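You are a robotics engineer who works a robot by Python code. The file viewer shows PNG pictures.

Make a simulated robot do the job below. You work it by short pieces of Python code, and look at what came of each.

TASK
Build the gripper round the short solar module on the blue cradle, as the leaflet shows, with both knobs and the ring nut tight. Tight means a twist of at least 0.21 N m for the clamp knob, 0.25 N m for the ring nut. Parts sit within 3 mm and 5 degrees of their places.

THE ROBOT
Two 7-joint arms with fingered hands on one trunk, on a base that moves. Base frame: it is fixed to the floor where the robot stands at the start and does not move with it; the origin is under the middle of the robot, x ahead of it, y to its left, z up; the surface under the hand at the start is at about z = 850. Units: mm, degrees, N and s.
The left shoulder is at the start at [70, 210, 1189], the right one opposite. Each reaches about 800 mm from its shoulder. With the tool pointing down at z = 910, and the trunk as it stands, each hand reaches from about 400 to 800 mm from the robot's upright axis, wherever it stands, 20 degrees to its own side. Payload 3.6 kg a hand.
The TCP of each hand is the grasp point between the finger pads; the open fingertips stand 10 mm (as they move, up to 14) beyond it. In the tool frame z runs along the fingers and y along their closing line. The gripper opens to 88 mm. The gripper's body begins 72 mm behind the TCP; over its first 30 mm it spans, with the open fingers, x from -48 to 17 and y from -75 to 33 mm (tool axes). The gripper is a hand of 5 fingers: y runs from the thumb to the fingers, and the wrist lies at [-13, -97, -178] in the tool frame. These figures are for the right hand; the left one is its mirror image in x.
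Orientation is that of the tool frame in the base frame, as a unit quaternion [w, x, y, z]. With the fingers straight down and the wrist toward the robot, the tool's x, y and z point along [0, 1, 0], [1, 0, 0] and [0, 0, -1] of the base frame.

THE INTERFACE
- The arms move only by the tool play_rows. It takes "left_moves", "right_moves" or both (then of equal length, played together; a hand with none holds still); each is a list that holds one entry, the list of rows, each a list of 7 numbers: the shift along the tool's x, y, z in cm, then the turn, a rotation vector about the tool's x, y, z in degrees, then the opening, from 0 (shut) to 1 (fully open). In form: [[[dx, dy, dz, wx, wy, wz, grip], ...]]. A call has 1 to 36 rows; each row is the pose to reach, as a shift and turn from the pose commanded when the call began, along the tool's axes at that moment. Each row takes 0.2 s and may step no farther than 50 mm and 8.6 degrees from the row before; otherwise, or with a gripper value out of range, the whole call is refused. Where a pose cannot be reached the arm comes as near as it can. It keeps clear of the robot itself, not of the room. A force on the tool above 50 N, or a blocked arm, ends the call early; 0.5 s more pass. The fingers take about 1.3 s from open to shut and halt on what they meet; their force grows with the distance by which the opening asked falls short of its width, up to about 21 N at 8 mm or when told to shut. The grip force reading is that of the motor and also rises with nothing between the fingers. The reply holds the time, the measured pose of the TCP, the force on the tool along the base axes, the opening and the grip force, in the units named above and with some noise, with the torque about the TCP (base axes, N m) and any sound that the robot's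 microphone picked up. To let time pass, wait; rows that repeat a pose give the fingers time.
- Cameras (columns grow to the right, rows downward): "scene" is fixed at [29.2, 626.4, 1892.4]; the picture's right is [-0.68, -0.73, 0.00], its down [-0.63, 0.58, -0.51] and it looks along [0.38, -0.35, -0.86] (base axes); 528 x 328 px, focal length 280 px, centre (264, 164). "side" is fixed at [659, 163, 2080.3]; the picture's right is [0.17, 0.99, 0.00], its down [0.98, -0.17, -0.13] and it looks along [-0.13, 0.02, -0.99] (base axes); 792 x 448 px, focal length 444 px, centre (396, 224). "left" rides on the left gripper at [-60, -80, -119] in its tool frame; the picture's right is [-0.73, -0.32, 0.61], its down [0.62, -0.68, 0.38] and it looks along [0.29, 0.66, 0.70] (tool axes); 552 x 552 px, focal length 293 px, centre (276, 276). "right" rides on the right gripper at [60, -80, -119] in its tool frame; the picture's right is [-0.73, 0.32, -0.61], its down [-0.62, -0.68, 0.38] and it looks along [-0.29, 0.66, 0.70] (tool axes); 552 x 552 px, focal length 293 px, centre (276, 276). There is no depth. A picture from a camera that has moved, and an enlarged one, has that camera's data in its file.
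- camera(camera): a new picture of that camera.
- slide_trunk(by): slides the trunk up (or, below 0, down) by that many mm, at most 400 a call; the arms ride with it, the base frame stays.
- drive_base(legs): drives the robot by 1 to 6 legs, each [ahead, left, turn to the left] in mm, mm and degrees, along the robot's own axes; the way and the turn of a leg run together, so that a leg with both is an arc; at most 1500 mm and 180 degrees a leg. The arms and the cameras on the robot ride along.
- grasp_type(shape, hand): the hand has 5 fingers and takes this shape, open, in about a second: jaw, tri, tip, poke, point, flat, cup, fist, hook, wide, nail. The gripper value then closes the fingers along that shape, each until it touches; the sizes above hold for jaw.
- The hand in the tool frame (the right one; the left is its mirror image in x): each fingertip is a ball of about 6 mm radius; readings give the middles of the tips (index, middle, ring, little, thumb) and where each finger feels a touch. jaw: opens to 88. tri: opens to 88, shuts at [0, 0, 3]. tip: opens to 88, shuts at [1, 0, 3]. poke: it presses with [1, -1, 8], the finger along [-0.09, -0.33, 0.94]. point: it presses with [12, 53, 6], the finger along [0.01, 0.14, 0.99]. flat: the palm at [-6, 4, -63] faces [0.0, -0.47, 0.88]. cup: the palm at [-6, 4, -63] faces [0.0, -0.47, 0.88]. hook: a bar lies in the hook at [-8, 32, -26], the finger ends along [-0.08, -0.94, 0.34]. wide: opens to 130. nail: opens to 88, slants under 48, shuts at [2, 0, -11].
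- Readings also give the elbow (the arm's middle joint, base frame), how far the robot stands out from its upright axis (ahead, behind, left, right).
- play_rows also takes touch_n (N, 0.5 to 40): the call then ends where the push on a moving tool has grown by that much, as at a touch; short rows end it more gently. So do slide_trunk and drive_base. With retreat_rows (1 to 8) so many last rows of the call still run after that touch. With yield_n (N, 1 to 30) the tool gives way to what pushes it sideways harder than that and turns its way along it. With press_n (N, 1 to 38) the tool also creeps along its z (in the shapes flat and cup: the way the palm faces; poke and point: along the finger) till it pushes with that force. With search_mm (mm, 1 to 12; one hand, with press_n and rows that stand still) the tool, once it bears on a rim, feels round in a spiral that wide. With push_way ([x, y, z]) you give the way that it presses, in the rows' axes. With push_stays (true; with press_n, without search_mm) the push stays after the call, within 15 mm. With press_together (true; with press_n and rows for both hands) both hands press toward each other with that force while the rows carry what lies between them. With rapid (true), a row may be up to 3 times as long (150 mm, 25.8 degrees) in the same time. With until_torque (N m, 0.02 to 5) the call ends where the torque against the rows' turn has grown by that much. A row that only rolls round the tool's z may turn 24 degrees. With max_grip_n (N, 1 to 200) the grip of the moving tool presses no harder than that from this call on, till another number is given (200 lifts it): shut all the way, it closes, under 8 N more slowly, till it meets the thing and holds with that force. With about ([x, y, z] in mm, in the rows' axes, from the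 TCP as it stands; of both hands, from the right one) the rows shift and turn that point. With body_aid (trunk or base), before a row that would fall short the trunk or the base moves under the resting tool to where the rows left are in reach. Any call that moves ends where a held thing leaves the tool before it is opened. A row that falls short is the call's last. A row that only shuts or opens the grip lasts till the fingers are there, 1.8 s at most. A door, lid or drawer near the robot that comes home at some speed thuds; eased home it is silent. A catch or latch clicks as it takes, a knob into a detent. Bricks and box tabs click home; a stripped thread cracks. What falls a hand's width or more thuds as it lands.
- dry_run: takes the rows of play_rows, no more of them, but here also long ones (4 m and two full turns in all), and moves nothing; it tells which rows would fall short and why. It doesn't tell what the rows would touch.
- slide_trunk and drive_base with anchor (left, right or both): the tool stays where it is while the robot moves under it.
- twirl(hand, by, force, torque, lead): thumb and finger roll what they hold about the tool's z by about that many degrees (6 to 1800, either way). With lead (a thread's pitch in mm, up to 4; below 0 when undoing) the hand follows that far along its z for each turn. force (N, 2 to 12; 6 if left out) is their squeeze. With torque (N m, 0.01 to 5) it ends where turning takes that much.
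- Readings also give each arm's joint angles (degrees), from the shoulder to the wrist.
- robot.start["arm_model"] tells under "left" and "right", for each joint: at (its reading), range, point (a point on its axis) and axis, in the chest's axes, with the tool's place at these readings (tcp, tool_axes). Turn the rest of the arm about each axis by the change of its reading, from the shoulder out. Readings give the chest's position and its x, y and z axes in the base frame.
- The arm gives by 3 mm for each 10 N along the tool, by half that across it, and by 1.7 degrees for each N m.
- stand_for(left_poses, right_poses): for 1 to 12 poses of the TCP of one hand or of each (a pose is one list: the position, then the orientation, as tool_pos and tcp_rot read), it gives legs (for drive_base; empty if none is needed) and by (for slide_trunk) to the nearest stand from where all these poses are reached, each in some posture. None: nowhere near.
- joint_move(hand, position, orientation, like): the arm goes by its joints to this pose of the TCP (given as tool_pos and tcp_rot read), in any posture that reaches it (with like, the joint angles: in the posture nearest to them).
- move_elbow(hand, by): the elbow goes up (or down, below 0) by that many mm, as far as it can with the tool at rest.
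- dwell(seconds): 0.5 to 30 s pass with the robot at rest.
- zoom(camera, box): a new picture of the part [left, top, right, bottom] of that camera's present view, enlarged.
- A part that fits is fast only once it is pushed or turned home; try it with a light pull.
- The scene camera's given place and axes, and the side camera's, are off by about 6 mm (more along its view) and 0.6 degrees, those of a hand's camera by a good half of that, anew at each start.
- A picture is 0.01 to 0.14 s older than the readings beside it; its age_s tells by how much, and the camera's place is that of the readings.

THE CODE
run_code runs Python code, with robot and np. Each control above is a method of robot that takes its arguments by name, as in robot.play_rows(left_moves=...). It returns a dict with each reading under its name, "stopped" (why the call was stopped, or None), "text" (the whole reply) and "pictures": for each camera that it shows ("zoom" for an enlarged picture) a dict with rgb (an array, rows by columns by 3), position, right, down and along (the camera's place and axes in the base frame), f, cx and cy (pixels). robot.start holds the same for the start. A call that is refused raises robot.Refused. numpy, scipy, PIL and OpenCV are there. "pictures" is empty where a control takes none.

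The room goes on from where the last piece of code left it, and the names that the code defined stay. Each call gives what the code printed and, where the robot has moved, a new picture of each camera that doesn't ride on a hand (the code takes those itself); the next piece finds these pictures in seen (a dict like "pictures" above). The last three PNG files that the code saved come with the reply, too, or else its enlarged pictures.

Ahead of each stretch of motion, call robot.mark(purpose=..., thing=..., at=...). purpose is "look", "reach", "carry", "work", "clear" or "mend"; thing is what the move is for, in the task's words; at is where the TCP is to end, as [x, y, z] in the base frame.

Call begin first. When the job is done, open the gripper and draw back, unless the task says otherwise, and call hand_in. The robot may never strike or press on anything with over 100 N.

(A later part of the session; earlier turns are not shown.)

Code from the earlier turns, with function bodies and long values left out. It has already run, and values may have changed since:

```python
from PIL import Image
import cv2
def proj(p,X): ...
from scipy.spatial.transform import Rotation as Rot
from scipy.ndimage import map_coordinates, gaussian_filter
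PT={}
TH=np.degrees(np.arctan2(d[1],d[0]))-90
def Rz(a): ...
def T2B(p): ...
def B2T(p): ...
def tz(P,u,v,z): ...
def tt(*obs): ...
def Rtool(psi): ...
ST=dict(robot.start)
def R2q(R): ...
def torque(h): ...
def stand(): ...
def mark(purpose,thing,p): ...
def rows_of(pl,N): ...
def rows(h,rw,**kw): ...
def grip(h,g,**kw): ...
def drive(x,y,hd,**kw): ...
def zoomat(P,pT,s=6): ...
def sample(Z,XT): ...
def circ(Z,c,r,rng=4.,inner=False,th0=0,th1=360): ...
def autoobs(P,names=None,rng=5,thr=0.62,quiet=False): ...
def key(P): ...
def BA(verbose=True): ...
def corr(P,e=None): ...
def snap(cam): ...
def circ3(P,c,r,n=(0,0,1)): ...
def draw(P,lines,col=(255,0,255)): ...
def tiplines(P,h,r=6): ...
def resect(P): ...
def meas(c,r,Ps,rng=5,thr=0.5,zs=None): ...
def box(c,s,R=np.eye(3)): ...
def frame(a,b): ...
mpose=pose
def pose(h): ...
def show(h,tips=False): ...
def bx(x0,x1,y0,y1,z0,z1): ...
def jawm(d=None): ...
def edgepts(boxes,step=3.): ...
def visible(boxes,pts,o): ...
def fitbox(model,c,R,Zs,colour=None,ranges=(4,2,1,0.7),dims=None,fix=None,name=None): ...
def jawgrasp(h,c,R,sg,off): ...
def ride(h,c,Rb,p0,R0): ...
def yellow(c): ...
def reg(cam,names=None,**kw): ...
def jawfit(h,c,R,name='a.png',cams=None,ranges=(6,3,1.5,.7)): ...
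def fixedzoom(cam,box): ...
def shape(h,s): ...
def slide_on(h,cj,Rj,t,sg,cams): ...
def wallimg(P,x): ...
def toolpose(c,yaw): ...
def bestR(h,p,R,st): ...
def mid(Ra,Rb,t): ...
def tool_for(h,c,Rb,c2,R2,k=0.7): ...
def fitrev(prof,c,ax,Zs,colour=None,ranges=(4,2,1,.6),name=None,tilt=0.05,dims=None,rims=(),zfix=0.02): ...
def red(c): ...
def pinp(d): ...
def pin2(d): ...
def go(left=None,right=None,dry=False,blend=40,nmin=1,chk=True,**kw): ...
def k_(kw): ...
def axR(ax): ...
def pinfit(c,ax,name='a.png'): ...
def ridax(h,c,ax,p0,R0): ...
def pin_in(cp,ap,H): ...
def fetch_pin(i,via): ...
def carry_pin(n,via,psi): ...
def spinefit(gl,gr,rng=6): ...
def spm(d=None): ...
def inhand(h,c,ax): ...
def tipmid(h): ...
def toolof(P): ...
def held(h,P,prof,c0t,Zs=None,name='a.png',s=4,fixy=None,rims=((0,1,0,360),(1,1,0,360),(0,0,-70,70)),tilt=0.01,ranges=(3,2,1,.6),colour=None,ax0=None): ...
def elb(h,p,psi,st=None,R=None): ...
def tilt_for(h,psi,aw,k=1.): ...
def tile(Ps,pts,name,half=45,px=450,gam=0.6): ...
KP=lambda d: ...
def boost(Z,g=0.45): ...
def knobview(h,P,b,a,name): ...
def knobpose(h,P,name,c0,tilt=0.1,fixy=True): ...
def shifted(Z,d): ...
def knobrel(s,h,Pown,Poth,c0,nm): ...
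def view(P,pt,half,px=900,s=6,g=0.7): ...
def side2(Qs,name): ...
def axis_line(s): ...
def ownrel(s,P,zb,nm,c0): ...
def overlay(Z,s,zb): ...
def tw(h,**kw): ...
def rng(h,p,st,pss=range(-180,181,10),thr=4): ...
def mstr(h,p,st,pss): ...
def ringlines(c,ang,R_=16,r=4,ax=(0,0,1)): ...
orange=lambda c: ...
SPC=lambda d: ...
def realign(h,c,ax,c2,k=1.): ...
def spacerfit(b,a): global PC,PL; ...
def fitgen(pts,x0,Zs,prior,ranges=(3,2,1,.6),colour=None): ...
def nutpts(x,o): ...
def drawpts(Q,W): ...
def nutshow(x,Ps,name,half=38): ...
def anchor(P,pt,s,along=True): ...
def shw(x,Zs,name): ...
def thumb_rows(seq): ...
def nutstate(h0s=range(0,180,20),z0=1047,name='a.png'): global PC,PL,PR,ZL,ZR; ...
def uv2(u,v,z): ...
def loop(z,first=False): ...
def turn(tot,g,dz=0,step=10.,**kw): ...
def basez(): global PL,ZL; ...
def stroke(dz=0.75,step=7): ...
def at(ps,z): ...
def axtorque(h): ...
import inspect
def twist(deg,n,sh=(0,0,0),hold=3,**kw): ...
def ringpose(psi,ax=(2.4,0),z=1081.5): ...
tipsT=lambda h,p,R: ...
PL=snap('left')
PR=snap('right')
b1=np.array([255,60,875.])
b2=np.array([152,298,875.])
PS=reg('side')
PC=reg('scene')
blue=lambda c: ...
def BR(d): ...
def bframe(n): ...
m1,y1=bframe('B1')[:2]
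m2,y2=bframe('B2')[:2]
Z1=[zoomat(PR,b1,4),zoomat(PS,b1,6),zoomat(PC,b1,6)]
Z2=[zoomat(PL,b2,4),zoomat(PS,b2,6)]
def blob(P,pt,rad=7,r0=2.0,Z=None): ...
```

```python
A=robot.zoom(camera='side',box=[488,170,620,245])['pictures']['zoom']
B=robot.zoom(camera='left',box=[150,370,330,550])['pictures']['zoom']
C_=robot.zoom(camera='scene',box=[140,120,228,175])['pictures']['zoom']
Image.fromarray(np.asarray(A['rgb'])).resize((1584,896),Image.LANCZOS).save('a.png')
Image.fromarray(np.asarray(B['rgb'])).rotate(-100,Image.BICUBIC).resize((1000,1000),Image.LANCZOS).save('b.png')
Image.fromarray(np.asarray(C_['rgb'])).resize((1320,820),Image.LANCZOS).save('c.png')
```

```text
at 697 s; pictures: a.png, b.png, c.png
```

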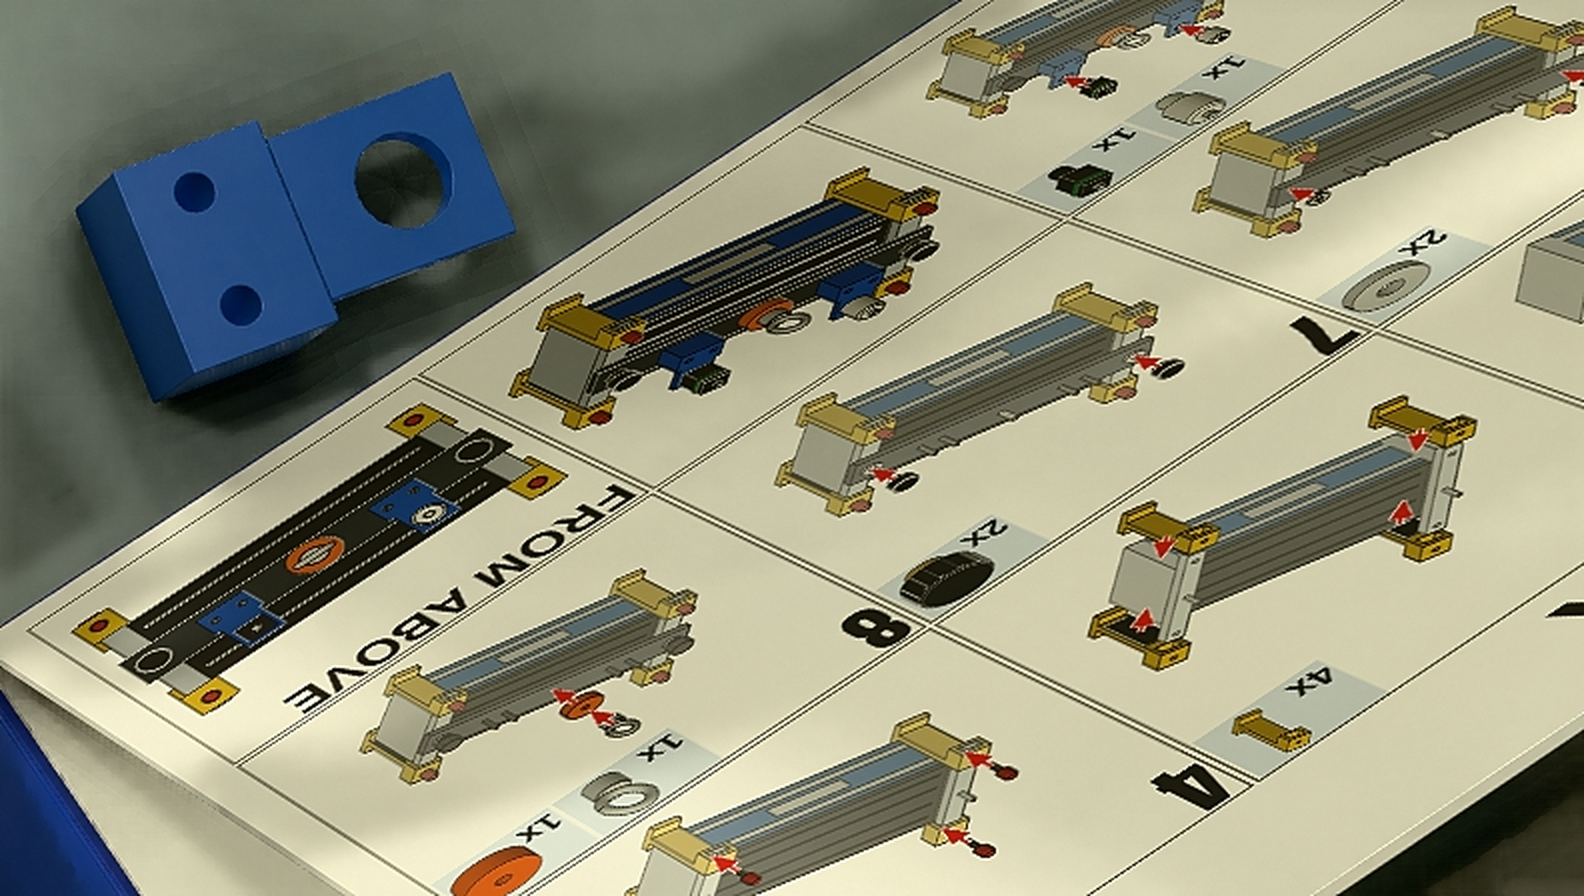

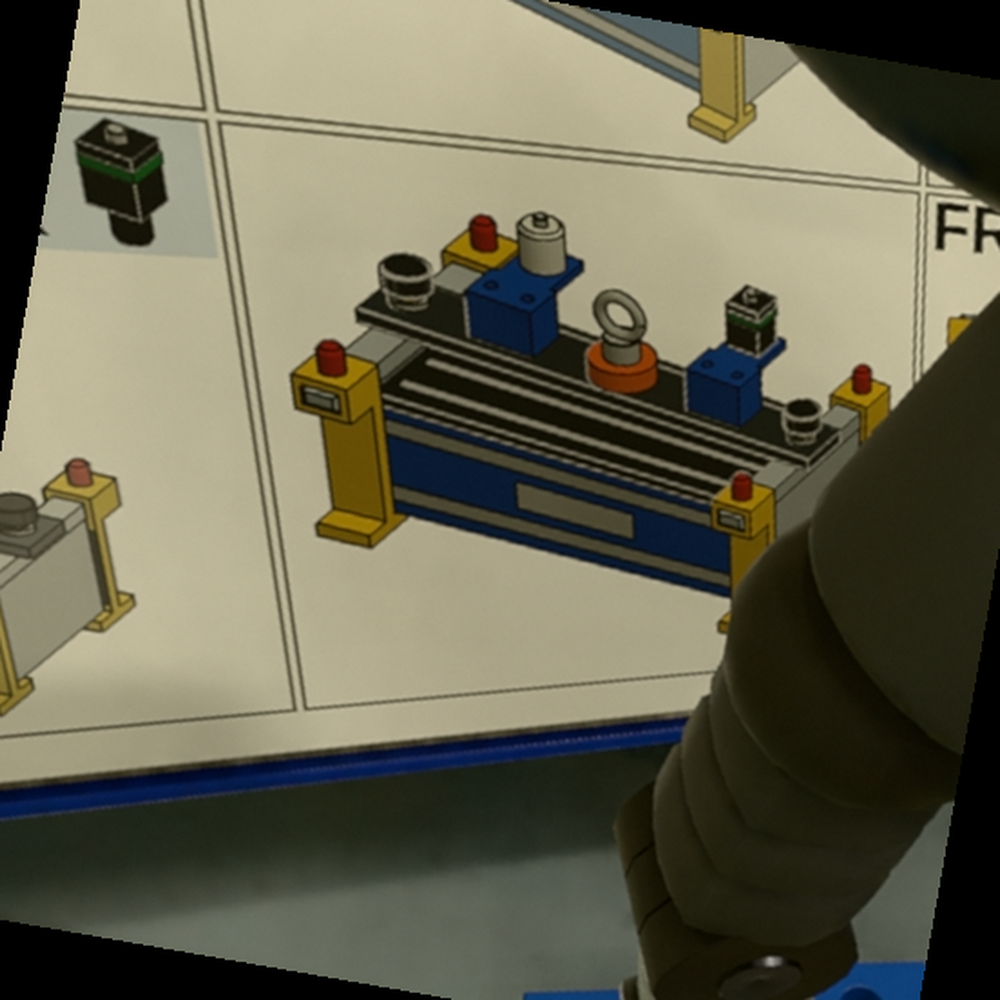

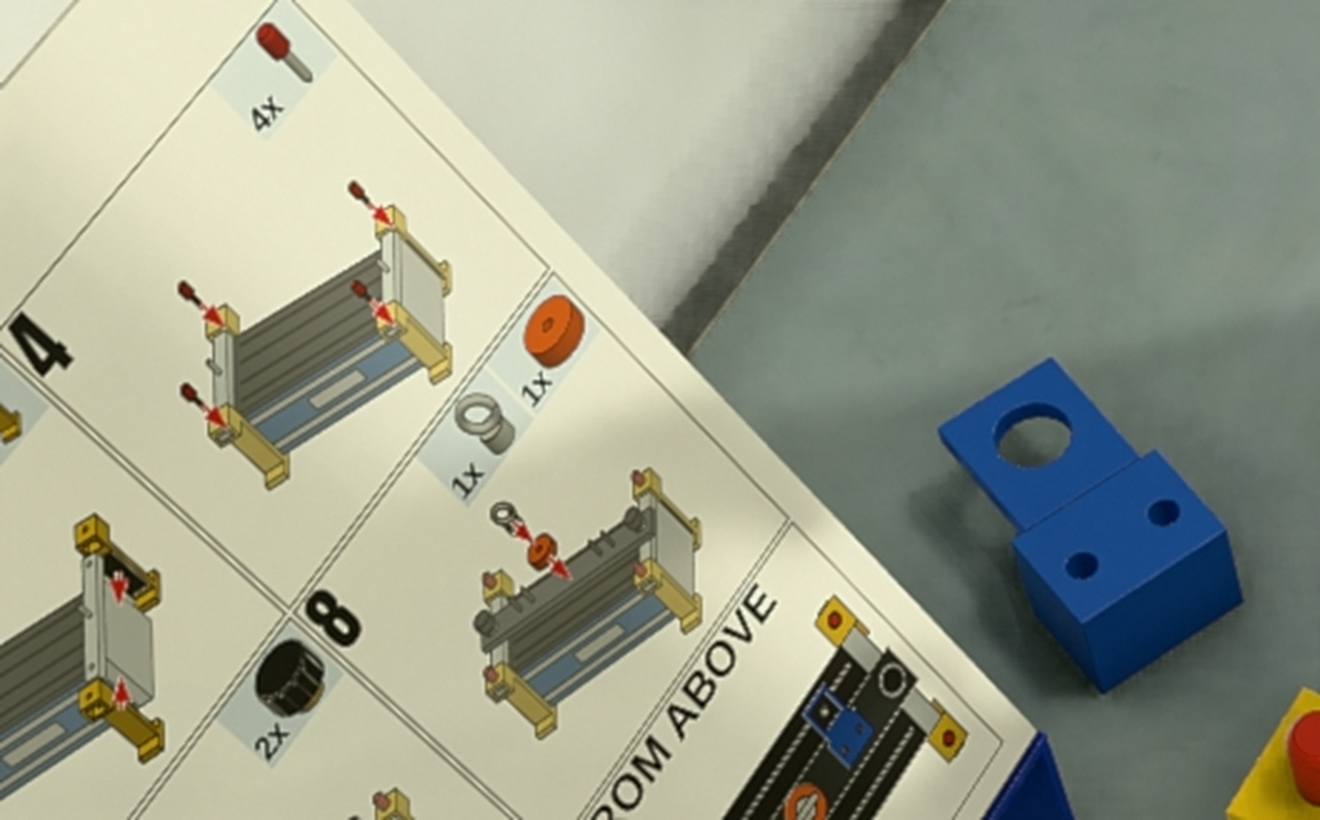

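```python
def ln(a,b,n=20): return np.linspace(np.array(a,float),np.array(b,float),n)
out=[]
for P,pt,s in((PL,[195,230,900],2),(PS,[210,230,900],5),(PC,[200,200,900],5)):
    Z=zoomat(P,np.array(pt,float),s);Q=boost(Z,0.7)
    Q=draw(Q,[ln([195,162,965],[195,400,965])],(255,0,0));Q=draw(Q,[ln([195,162,850],[195,400,850])],(0,255,0))
    out.append(Q)
Image.fromarray(np.hstack([cv2.resize(q['rgb'],(int(q['rgb'].shape[1]*430/q['rgb'].shape[0]),430)) for q in out])).save('a.png')
ZZ=out
for i,q in enumerate(out): print(q['rgb'].shape)
Image.fromarray(cv2.resize(out[0]['rgb'],(1104,1104))).save('b.png')
```

```text
(552, 552, 3)
(448, 792, 3)
(328, 528, 3)
at 697 s; pictures: a.png, b.png
```

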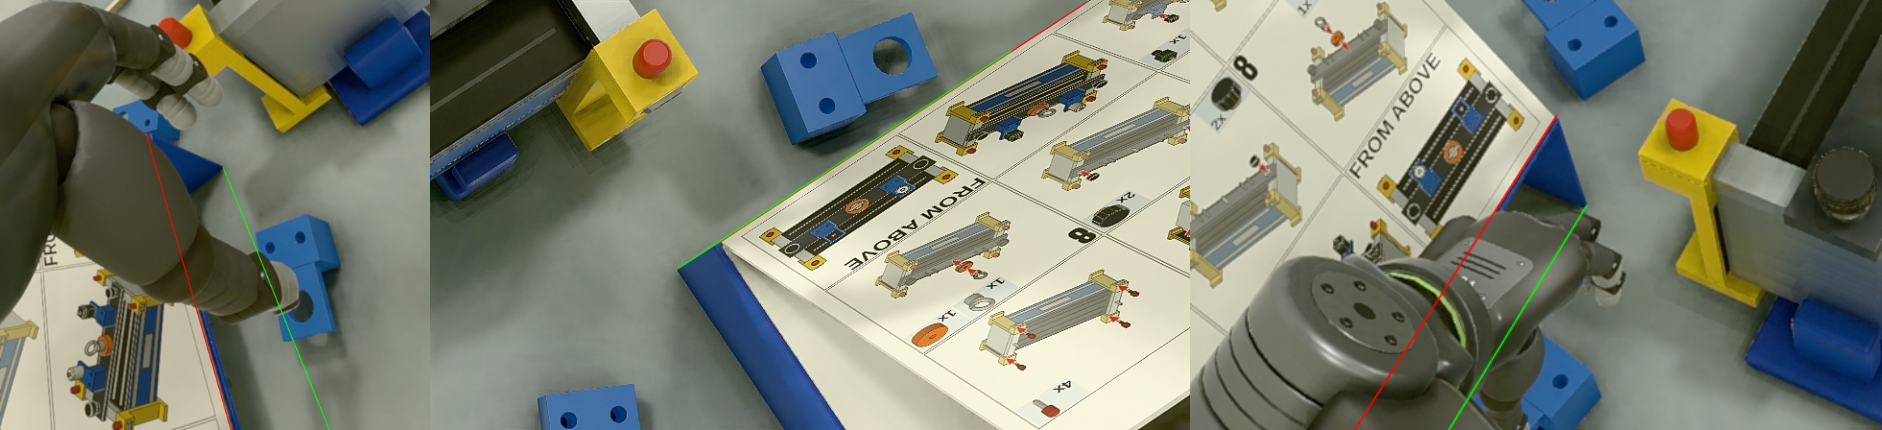

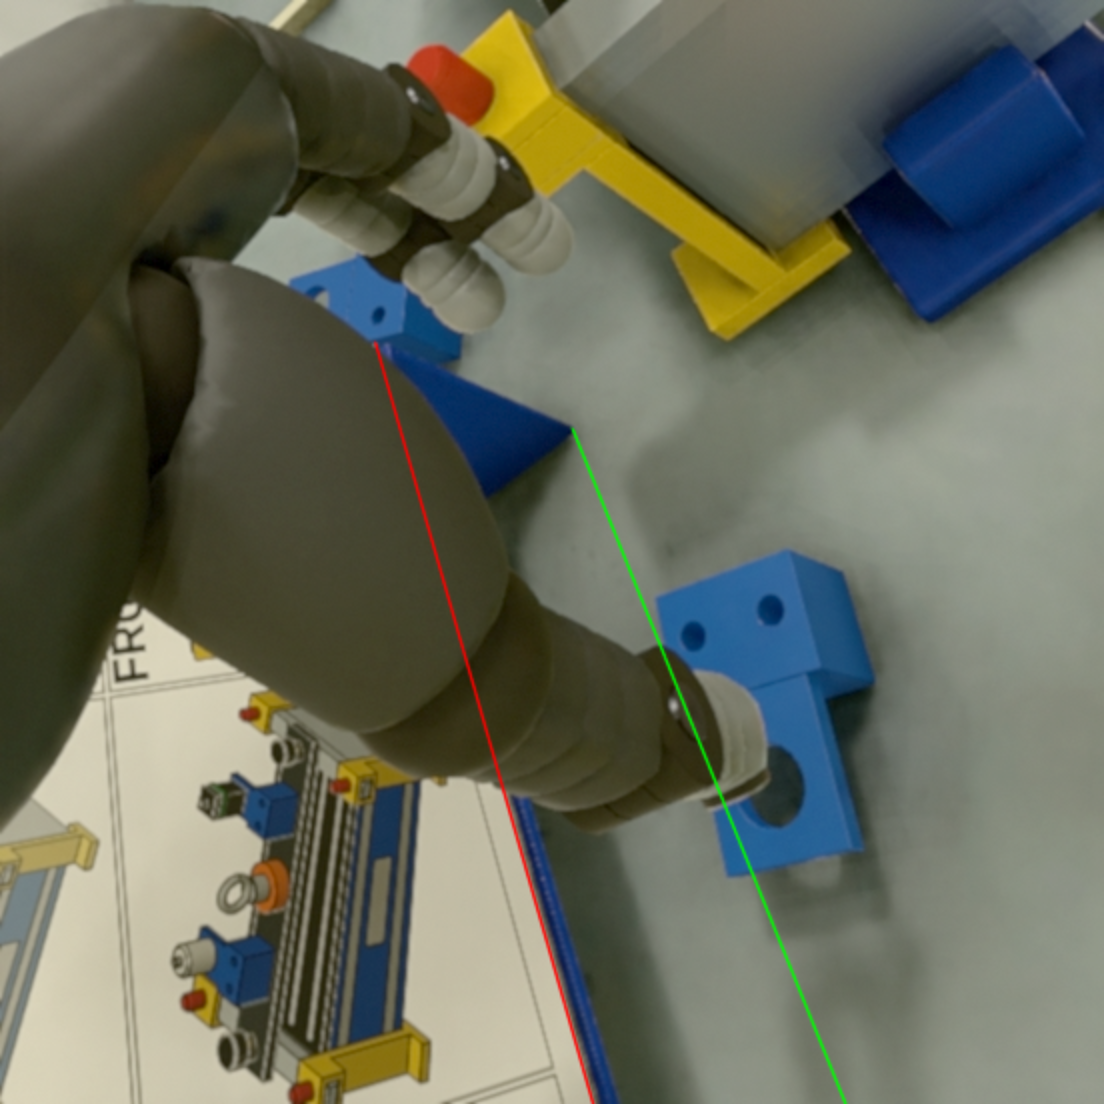

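```python
print(B2T(corr(PS)['position']),B2T(corr(PC)['position']),B2T(PL['position']),B2T(PR['position']))
def toolgrid(P,h,x0,s,px=900,half=95):
    p,R=mpose(h);Q=view(P,p+R@[x0,10,-45],half,px,s)
    Q=draw(Q,[np.array([p+R@[x0,y,z] for z in np.linspace(-110,10,9)]) for y in(0,20,40,60)],(255,255,0))
    Q=draw(Q,[np.array([p+R@[x0,y,z] for y in np.linspace(0,60,9)]) for z in(0,-20,-40,-60,-80,-100)],(0,255,255))
    return Q
side2([toolgrid(PC,'right',5,6),toolgrid(PC,'left',-6,6)],'a.png')
side2([toolgrid(PS,'left',8,6),toolgrid(PR,'right',5,1.2,half=75)],'b.png')
```

```text
[ 190.88 -109.08 2080.42] [-213.74  560.62 1888.67] [   6.78  408.86 1221.2 ] [ -23.77   96.82 1255.  ]
at 697 s; pictures: a.png, b.png
```

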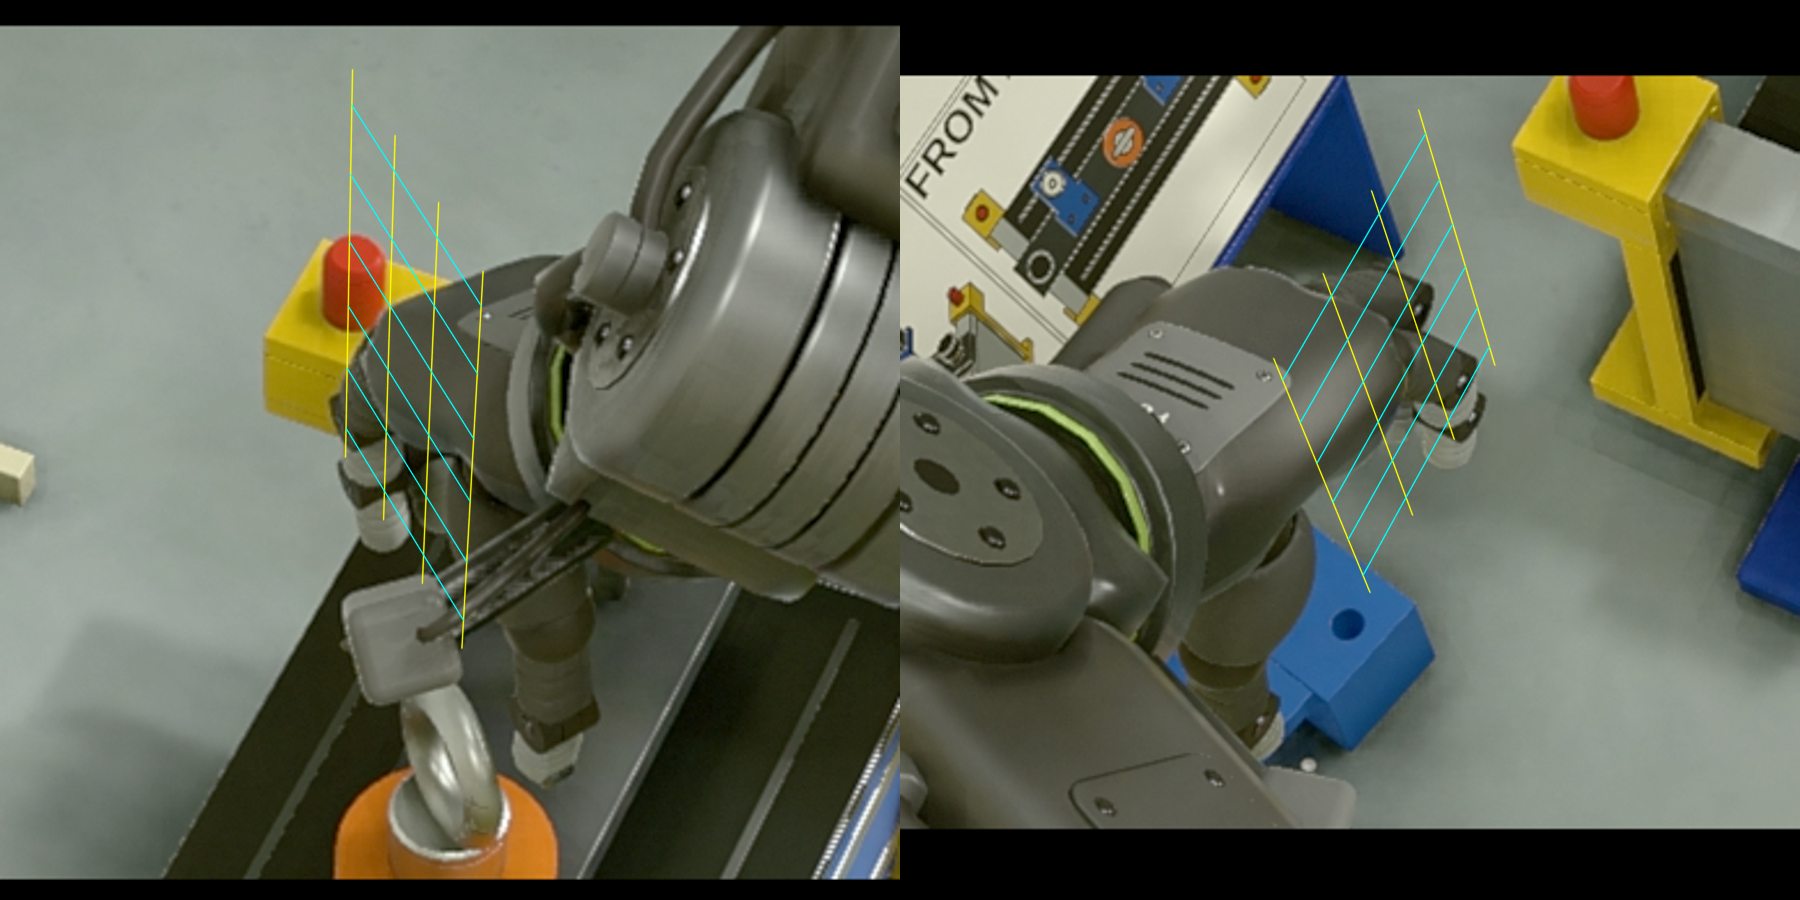

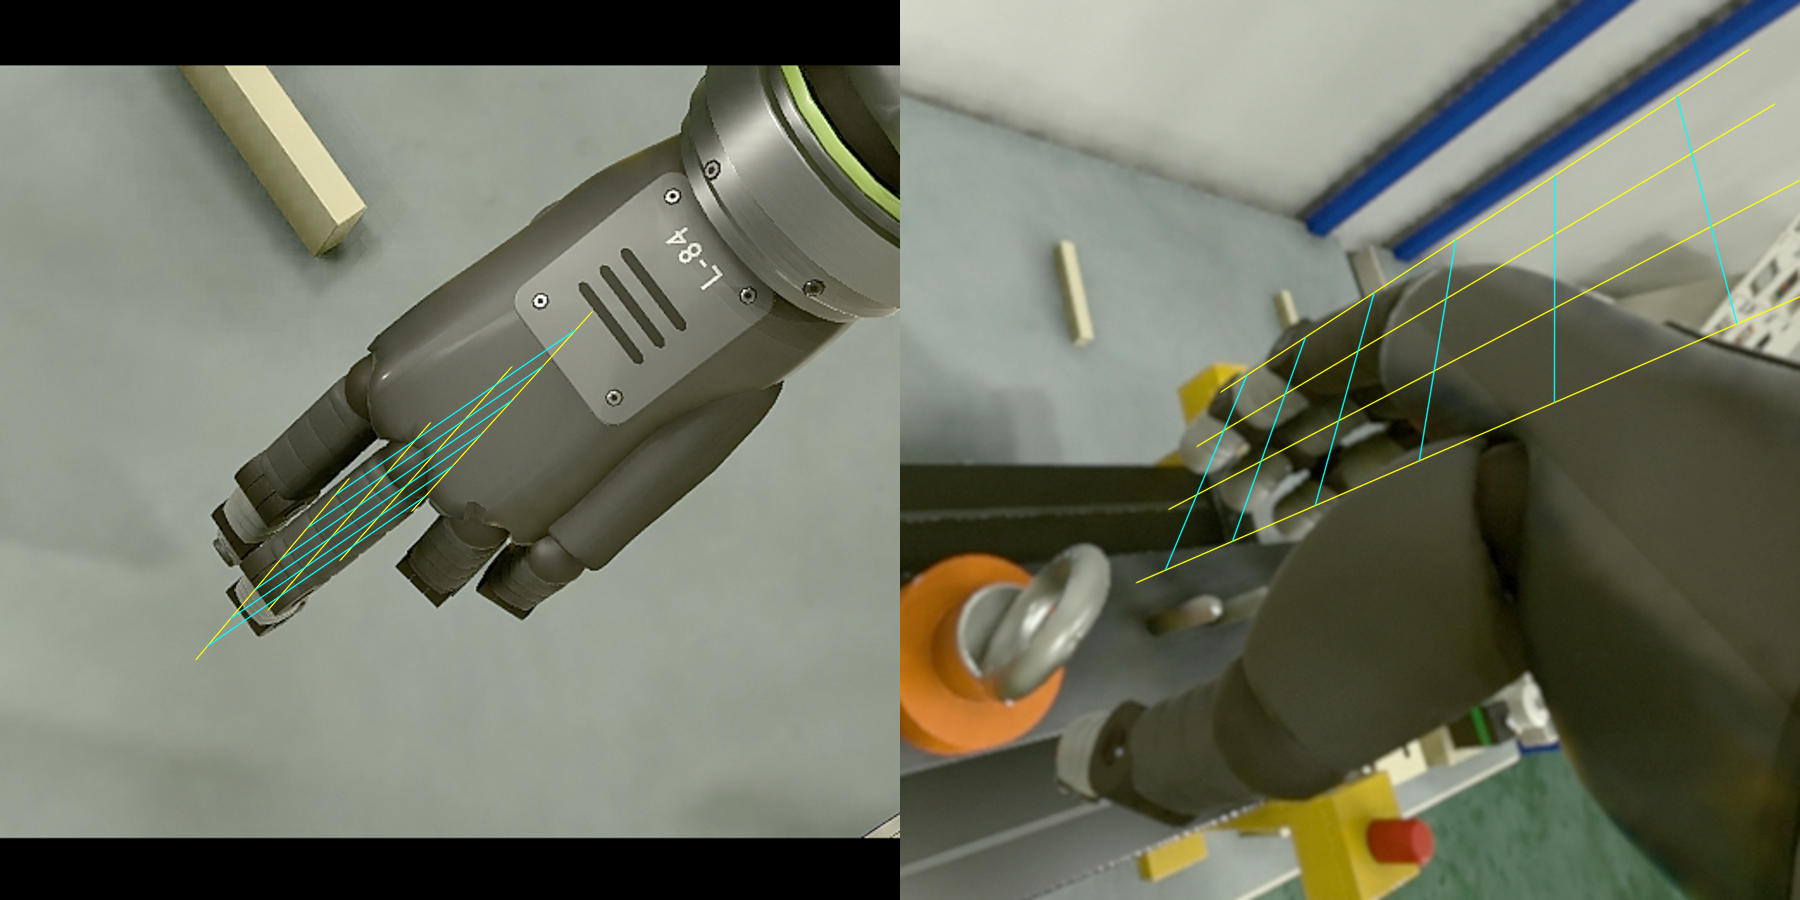

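```python
print(np.round(stand(),1),B2T(ST['right_elbow']),B2T(ST['left_elbow']))
g1=m1+Rz(y1)@[4,0,-7.5];g2=m2+Rz(y2)@[4,0,-7.5];print(g1,g2)
for st in[stand(),(-380,0,0,1290),(-350,0,0,1260),(-340,0,0,1290),(-380,0,0,1330)]:
    print(st)
    elb('right',g1,64,st);elb('right',[5,-89,1095],90,st);elb('right',[5,-89,1056],90,st)
    elb('left',g2,-12.5,st);elb('left',[5,92,1095],-90,st);elb('left',[5,92,1056],-90,st)
print(robot.stand_for(right_poses=[[*T2B(g1),*R2q(Rz(TH)@Rtool(64))]])['text'])
```

```text
[-376.7    0.3   -0.1 1223.9] [-139.86 -182.85 1477.4 ] [-201.66  500.05 1255.6 ]
[241.79  65.11 881.55] [151.12 284.23 881.57]
(np.float64(-376.74507030073255), np.float64(0.277044980578508), np.float64(-0.12273328457129296), 1223.9)
64 margin 26.0 [ 73.   3. -91.  44.  98. -43. -31.] elbow [ -16. -197. 1133.] z range 1058.0 1198.0
90 margin 20.0 [ 124.   51. -120.  124.  127.  -45.  -36.] elbow [-127. -433. 1332.] z range 1162.0 1423.0
90 margin 19.0 [ 124.   49. -128.  125.  126.  -37.  -38.] elbow [-118. -426. 1331.] z range 1119.0 1404.0
-12.5 margin 40.8 [ 70.  65. -95. 103.  49. -40.  45.] elbow [-162.  475. 1167.] z range 956.0 1315.0
-90 margin 19.8 [ 97.  56. -88. 124. 112. -60. -25.] elbow [-115.  448. 1247.] z range 1163.0 1423.0
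-90 margin 18.8 [ 82.  56. -79. 125. 103. -62. -24.] elbow [-115.  448. 1204.] z range 1119.0 1404.0
(-380, 0, 0, 1290)
64 margin 12.0 [  67.  -11. -100.   14.  122.  -41.  -57.] elbow [ -42. -124. 1172.] z range 1165.0 1178.0
90 margin 19.8 [ 114.   51. -121.  124.  116.  -39.  -34.] elbow [-112. -433. 1361.] z range 1170.0 1454.0
90 margin 20.8 [ 107.   51. -121.  123.  110.  -36.  -33.] elbow [-103. -431. 1338.] z range 1132.0 1429.0
-12.5 margin 48.0 [ 60.  59. -93.  94.  41. -33.  48.] elbow [-156.  459. 1199.] z range 999.0 1290.0
-90 margin 19.8 [ 78.  56. -80. 124. 100. -60. -26.] elbow [-119.  447. 1254.] z range 1171.0 1454.0
-90 margin 20.8 [ 72.  55. -80. 123.  95. -58. -28.] elbow [-123.  446. 1233.] z range 1132.0 1429.0
(-350, 0, 0, 1260)
64 margin 29.3 [ 67.   6. -88.  52.  87. -41. -25.] elbow [   1. -215. 1140.] z range 1060.0 1226.0
90 margin 13.0 [ 127.   51. -130.  131.  122.  -35.  -33.] elbow [-102. -434. 1373.] z range 1153.0 1447.0
90 margin 13.2 [ 120.   51. -130.  131.  114.  -32.  -31.] elbow [ -89. -433. 1349.] z range 1131.0 1424.0
-12.5 margin 39.0 [ 52.  66. -81. 105.  40. -40.  46.] elbow [-159.  478. 1171.] z range 964.0 1290.0
-90 margin 13.0 [ 74.  57. -69. 131. 100. -66. -19.] elbow [ -97.  452. 1218.] z range 1154.0 1448.0
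-90 margin 13.2 [ 67.  57. -70. 131.  94. -64. -21.] elbow [-104.  452. 1196.] z range 1132.0 1425.0
(-340, 0, 0, 1290)
64 margin 28.7 [ 64.   6. -88.  50.  86. -38. -26.] elbow [   4. -211. 1155.] z range 1080.0 1236.0
90 margin 11.0 [ 122.   51. -130.  133.  114.  -32.  -29.] elbow [ -85. -435. 1386.] z range 1165.0 1477.0
90 margin 12.0 [ 115.   51. -131.  132.  105.  -29.  -26.] elbow [ -73. -434. 1361.] z range 1125.0 1435.0
-12.5 margin 41.0 [ 39.  64. -69. 103.  36. -39.  44.] elbow [-163.  472. 1171.] z range 989.0 1294.0
-90 margin 10.8 [ 61.  56. -61. 133.  92. -69. -19.] elbow [ -98.  450. 1208.] z range 1165.0 1462.0
-90 margin 12.0 [ 54.  56. -62. 132.  87. -66. -22.] elbow [-108.  449. 1187.] z range 1126.0 1451.0
(-380, 0, 0, 1330)
64 far -16.30551947000572
90 margin 20.8 [ 107.   51. -121.  123.  110.  -36.  -33.] elbow [-103. -431. 1377.] z range 1171.0 1468.0
90 margin 23.0 [ 100.   50. -121.  121.  104.  -33.  -33.] elbow [ -96. -428. 1352.] z range 1154.0 1440.0
-12.5 margin 52.1 [ 56.  56. -92.  88.  37. -29.  50.] elbow [-151.  447. 1217.] z range 1037.0 1298.0
-90 margin 20.8 [ 72.  55. -80. 123.  95. -58. -28.] elbow [-123.  446. 1272.] z range 1172.0 1469.0
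-90 margin 22.8 [ 66.  55. -81. 121.  90. -55. -30.] elbow [-127.  443. 1252.] z range 1155.0 1441.0
legs: [[150.0, 0.0, 0.0]]
by: 0.0
at 697 s; pictures: scene, side
```

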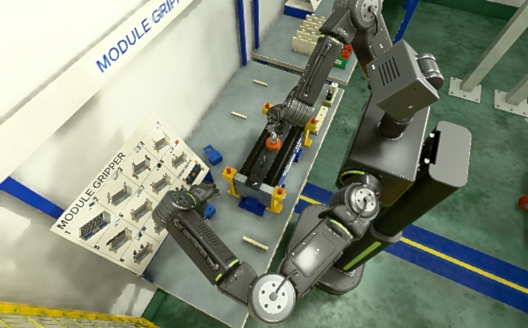

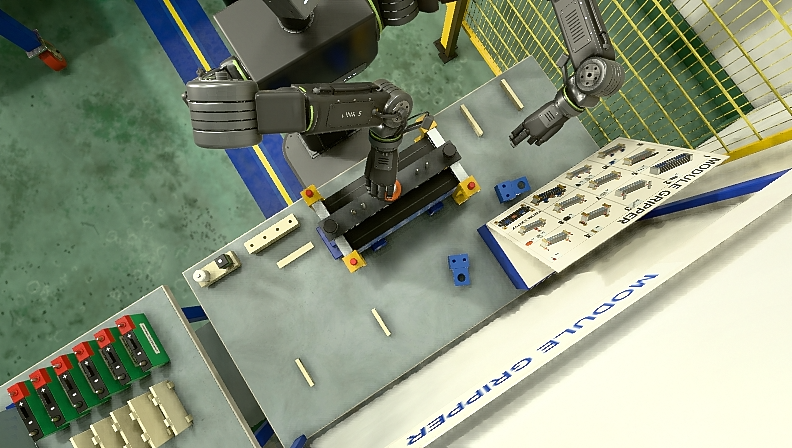

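```python
def lean(psi,a): return Rtool(psi)@Rot.from_rotvec([-a,0,0],degrees=True).as_matrix()
g1=m1+Rz(y1)@[6,0,0];g1[2]=880;g2=m2+Rz(y2)@[6,0,0];g2[2]=880
ey2=Rz(-12.45)@[1,0,0]
hR=g1+[0,0,85];hL=g2-24*ey2+[0,0,75]
WR=[([190,45,1120],50,0.74,1),(hR,64,0.74,0.8)]
WL=[([115,298,1060],lean(-35,8),0.74,1),(hL,lean(-12.45,12),0.74,0.8)]
if go(left=WL,right=WR,dry=True,blend=70):
    mark('reach','blue brackets',g1)
    shape('right','tri')
    go(left=WL,right=WR,blend=70)
    print('elbows',B2T(ST['right_elbow']),B2T(ST['left_elbow']),stand())
    PL=snap('left');PR=snap('right');side2([PL,PR],'a.png')
```

```text
19 rows: every row is in reach
t=697.6 right p=[  -2.5   -1.5 1135.4] psi=-40.5 z=[ 0.1 -0.1] w=80.2 g=0.1 F=[-0.3  0.5  0.1] M=[0.02 0.02 0.02] q=[ 149.   -0. -119.  119.  112.  -75.  137.] stop=None
  tips [[7.0, 49.7, 1.9], [-8.2, 48.4, 3.4], [-21.5, -6.2, -42.6], [-31.5, -8.9, -47.1], [0.2, -50.3, 0.9]]
t=702.0 left p=[127.4 290.3 954.8] psi=-12.4 z=[11.5 -2.6] w=64.9 g=0.1 F=[-0.6  0.4 -0.4] M=[-0.01  0.01  0.01] q=[  90.   77. -113.  120.   33.  -35.   62.] stop=None
t=702.0 right p=[242.5  64.3 966.6] psi=63.9 z=[-0.1  0.2] w=64.6 g=0.0 F=[ 0.2  0.7 -0.4] M=[ 0.02 -0.02  0.01] q=[  87.    8. -102.   57.  108.  -43.  -23.] stop=None
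elbows [  -3.97 -224.79 1203.3 ] [-212.9   502.74 1218.  ] (np.float64(-376.74507030073255), np.float64(0.277044980578508), np.float64(-0.12273328457129296), 1226.4)
at 702 s; pictures: scene, side, a.png
```

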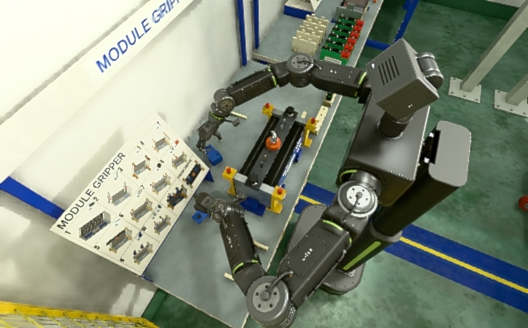

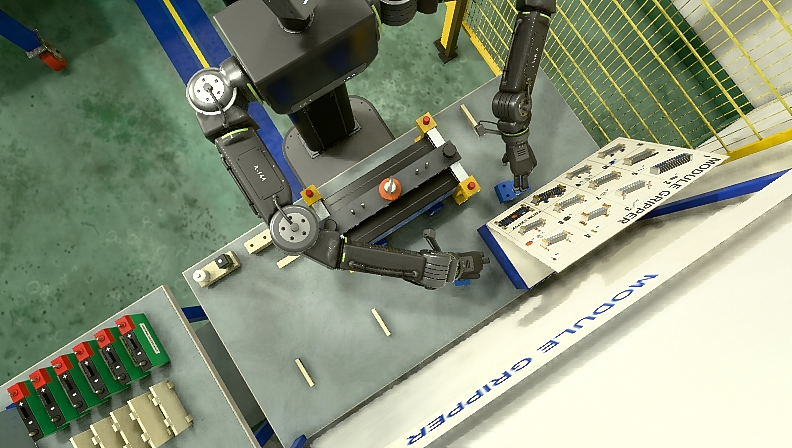

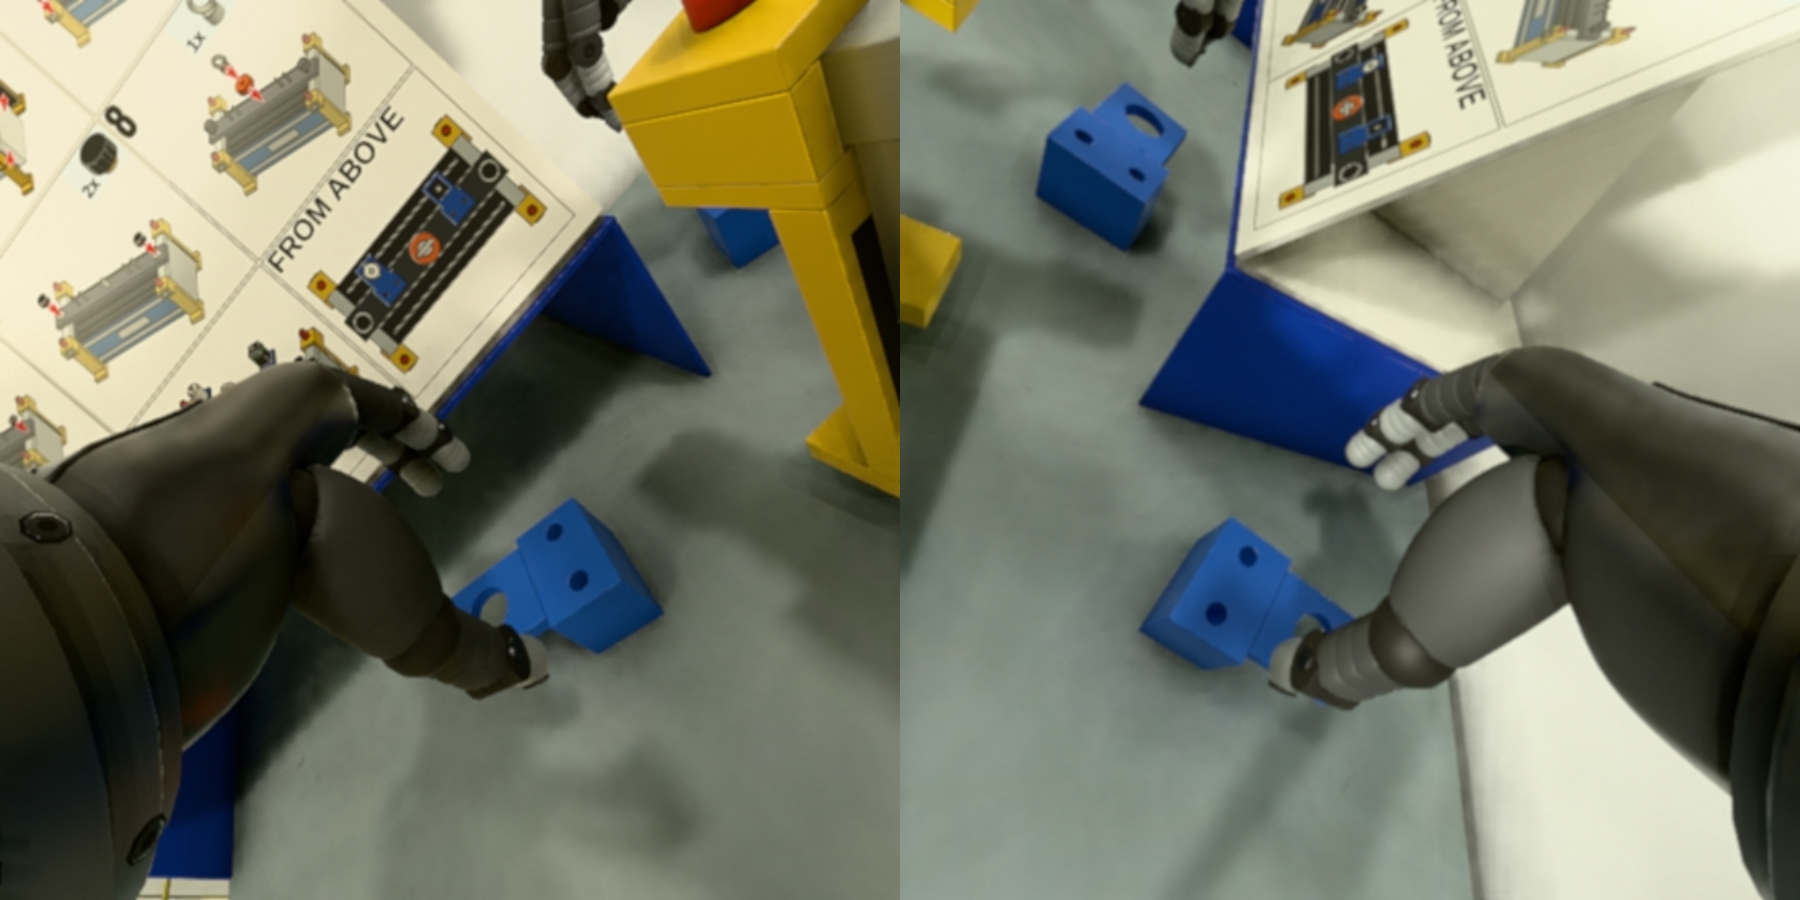

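```python
DB=[13.6,22,25,39,68,20,6.5]
BRm=lambda d=None:BR(DB)
Z=zoomat(PR,m1+[10,0,-15],2.5);c1,R1,dd=fitbox(BR,m1,Rz(y1),[Z],blue,(4,2,1,.6),name='a.png',dims=DB,fix=[.02,.02,3,3,3,.02])
ZL=zoomat(PL,m2+[0,10,-15],2.5);c2,R2,dd=fitbox(BR,m2,Rz(y2),[ZL],blue,(4,2,1,.6),name='b.png',dims=DB,fix=[.02,.02,3,3,3,.02])
for Z_,c,R in((Z,c1,R1),(ZL,c2,R2)):
    hs=[circ(Z_,c+R@[0,s*14,0],4.5,2.0) for s in(-1,1)];print([(np.round(h[0],1),round(h[1],2),round(h[2],2)) for h in hs],np.mean([h[0] for h in hs],0))
print(m1,m2);print(toolof(PR)[0],pose('right')[0],toolof(PL)[0],pose('left')[0])
PS=snap('side')
Q=view(PS,[170,285,960],60,700);Q2=view(PR,[175,285,950],60,700,4)
side2([Q,Q2],'c.png')
```

```text
fit [236.28  67.25 889.05] yaw,pitch,roll [-26.39   0.01  -0.  ] n [77] inl 0.97 [13.68 22.   24.75 39.23 67.78 20.06  5.48]
  fit [151.13 276.78 889.07] yaw,pitch,roll [77.57  0.03 -0.06] n [78] inl 0.99 [13.31 22.65 24.79 39.37 66.53 19.75  7.54]
[(array([232.3,  53.8, 889.1]), np.float64(4.52), np.float64(1.0)), (array([244.5,  78.9, 889.1]), np.float64(4.47), np.float64(0.99))] [238.4   66.35 889.05]
[(array([165.5, 276.3, 889.1]), np.float64(4.44), np.float64(0.96)), (array([138.2, 282.4, 889.1]), np.float64(4.48), np.float64(0.99))] [151.89 279.35 889.07]
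[238.2   66.87 889.05] [150.25 280.32 889.07]
[242.22  64.88 966.02] [243.61  64.23 964.43] [129.3  291.92 956.05] [128.11 291.36 955.  ]
at 702 s; pictures: scene, side, a.png, b.png, c.png
```

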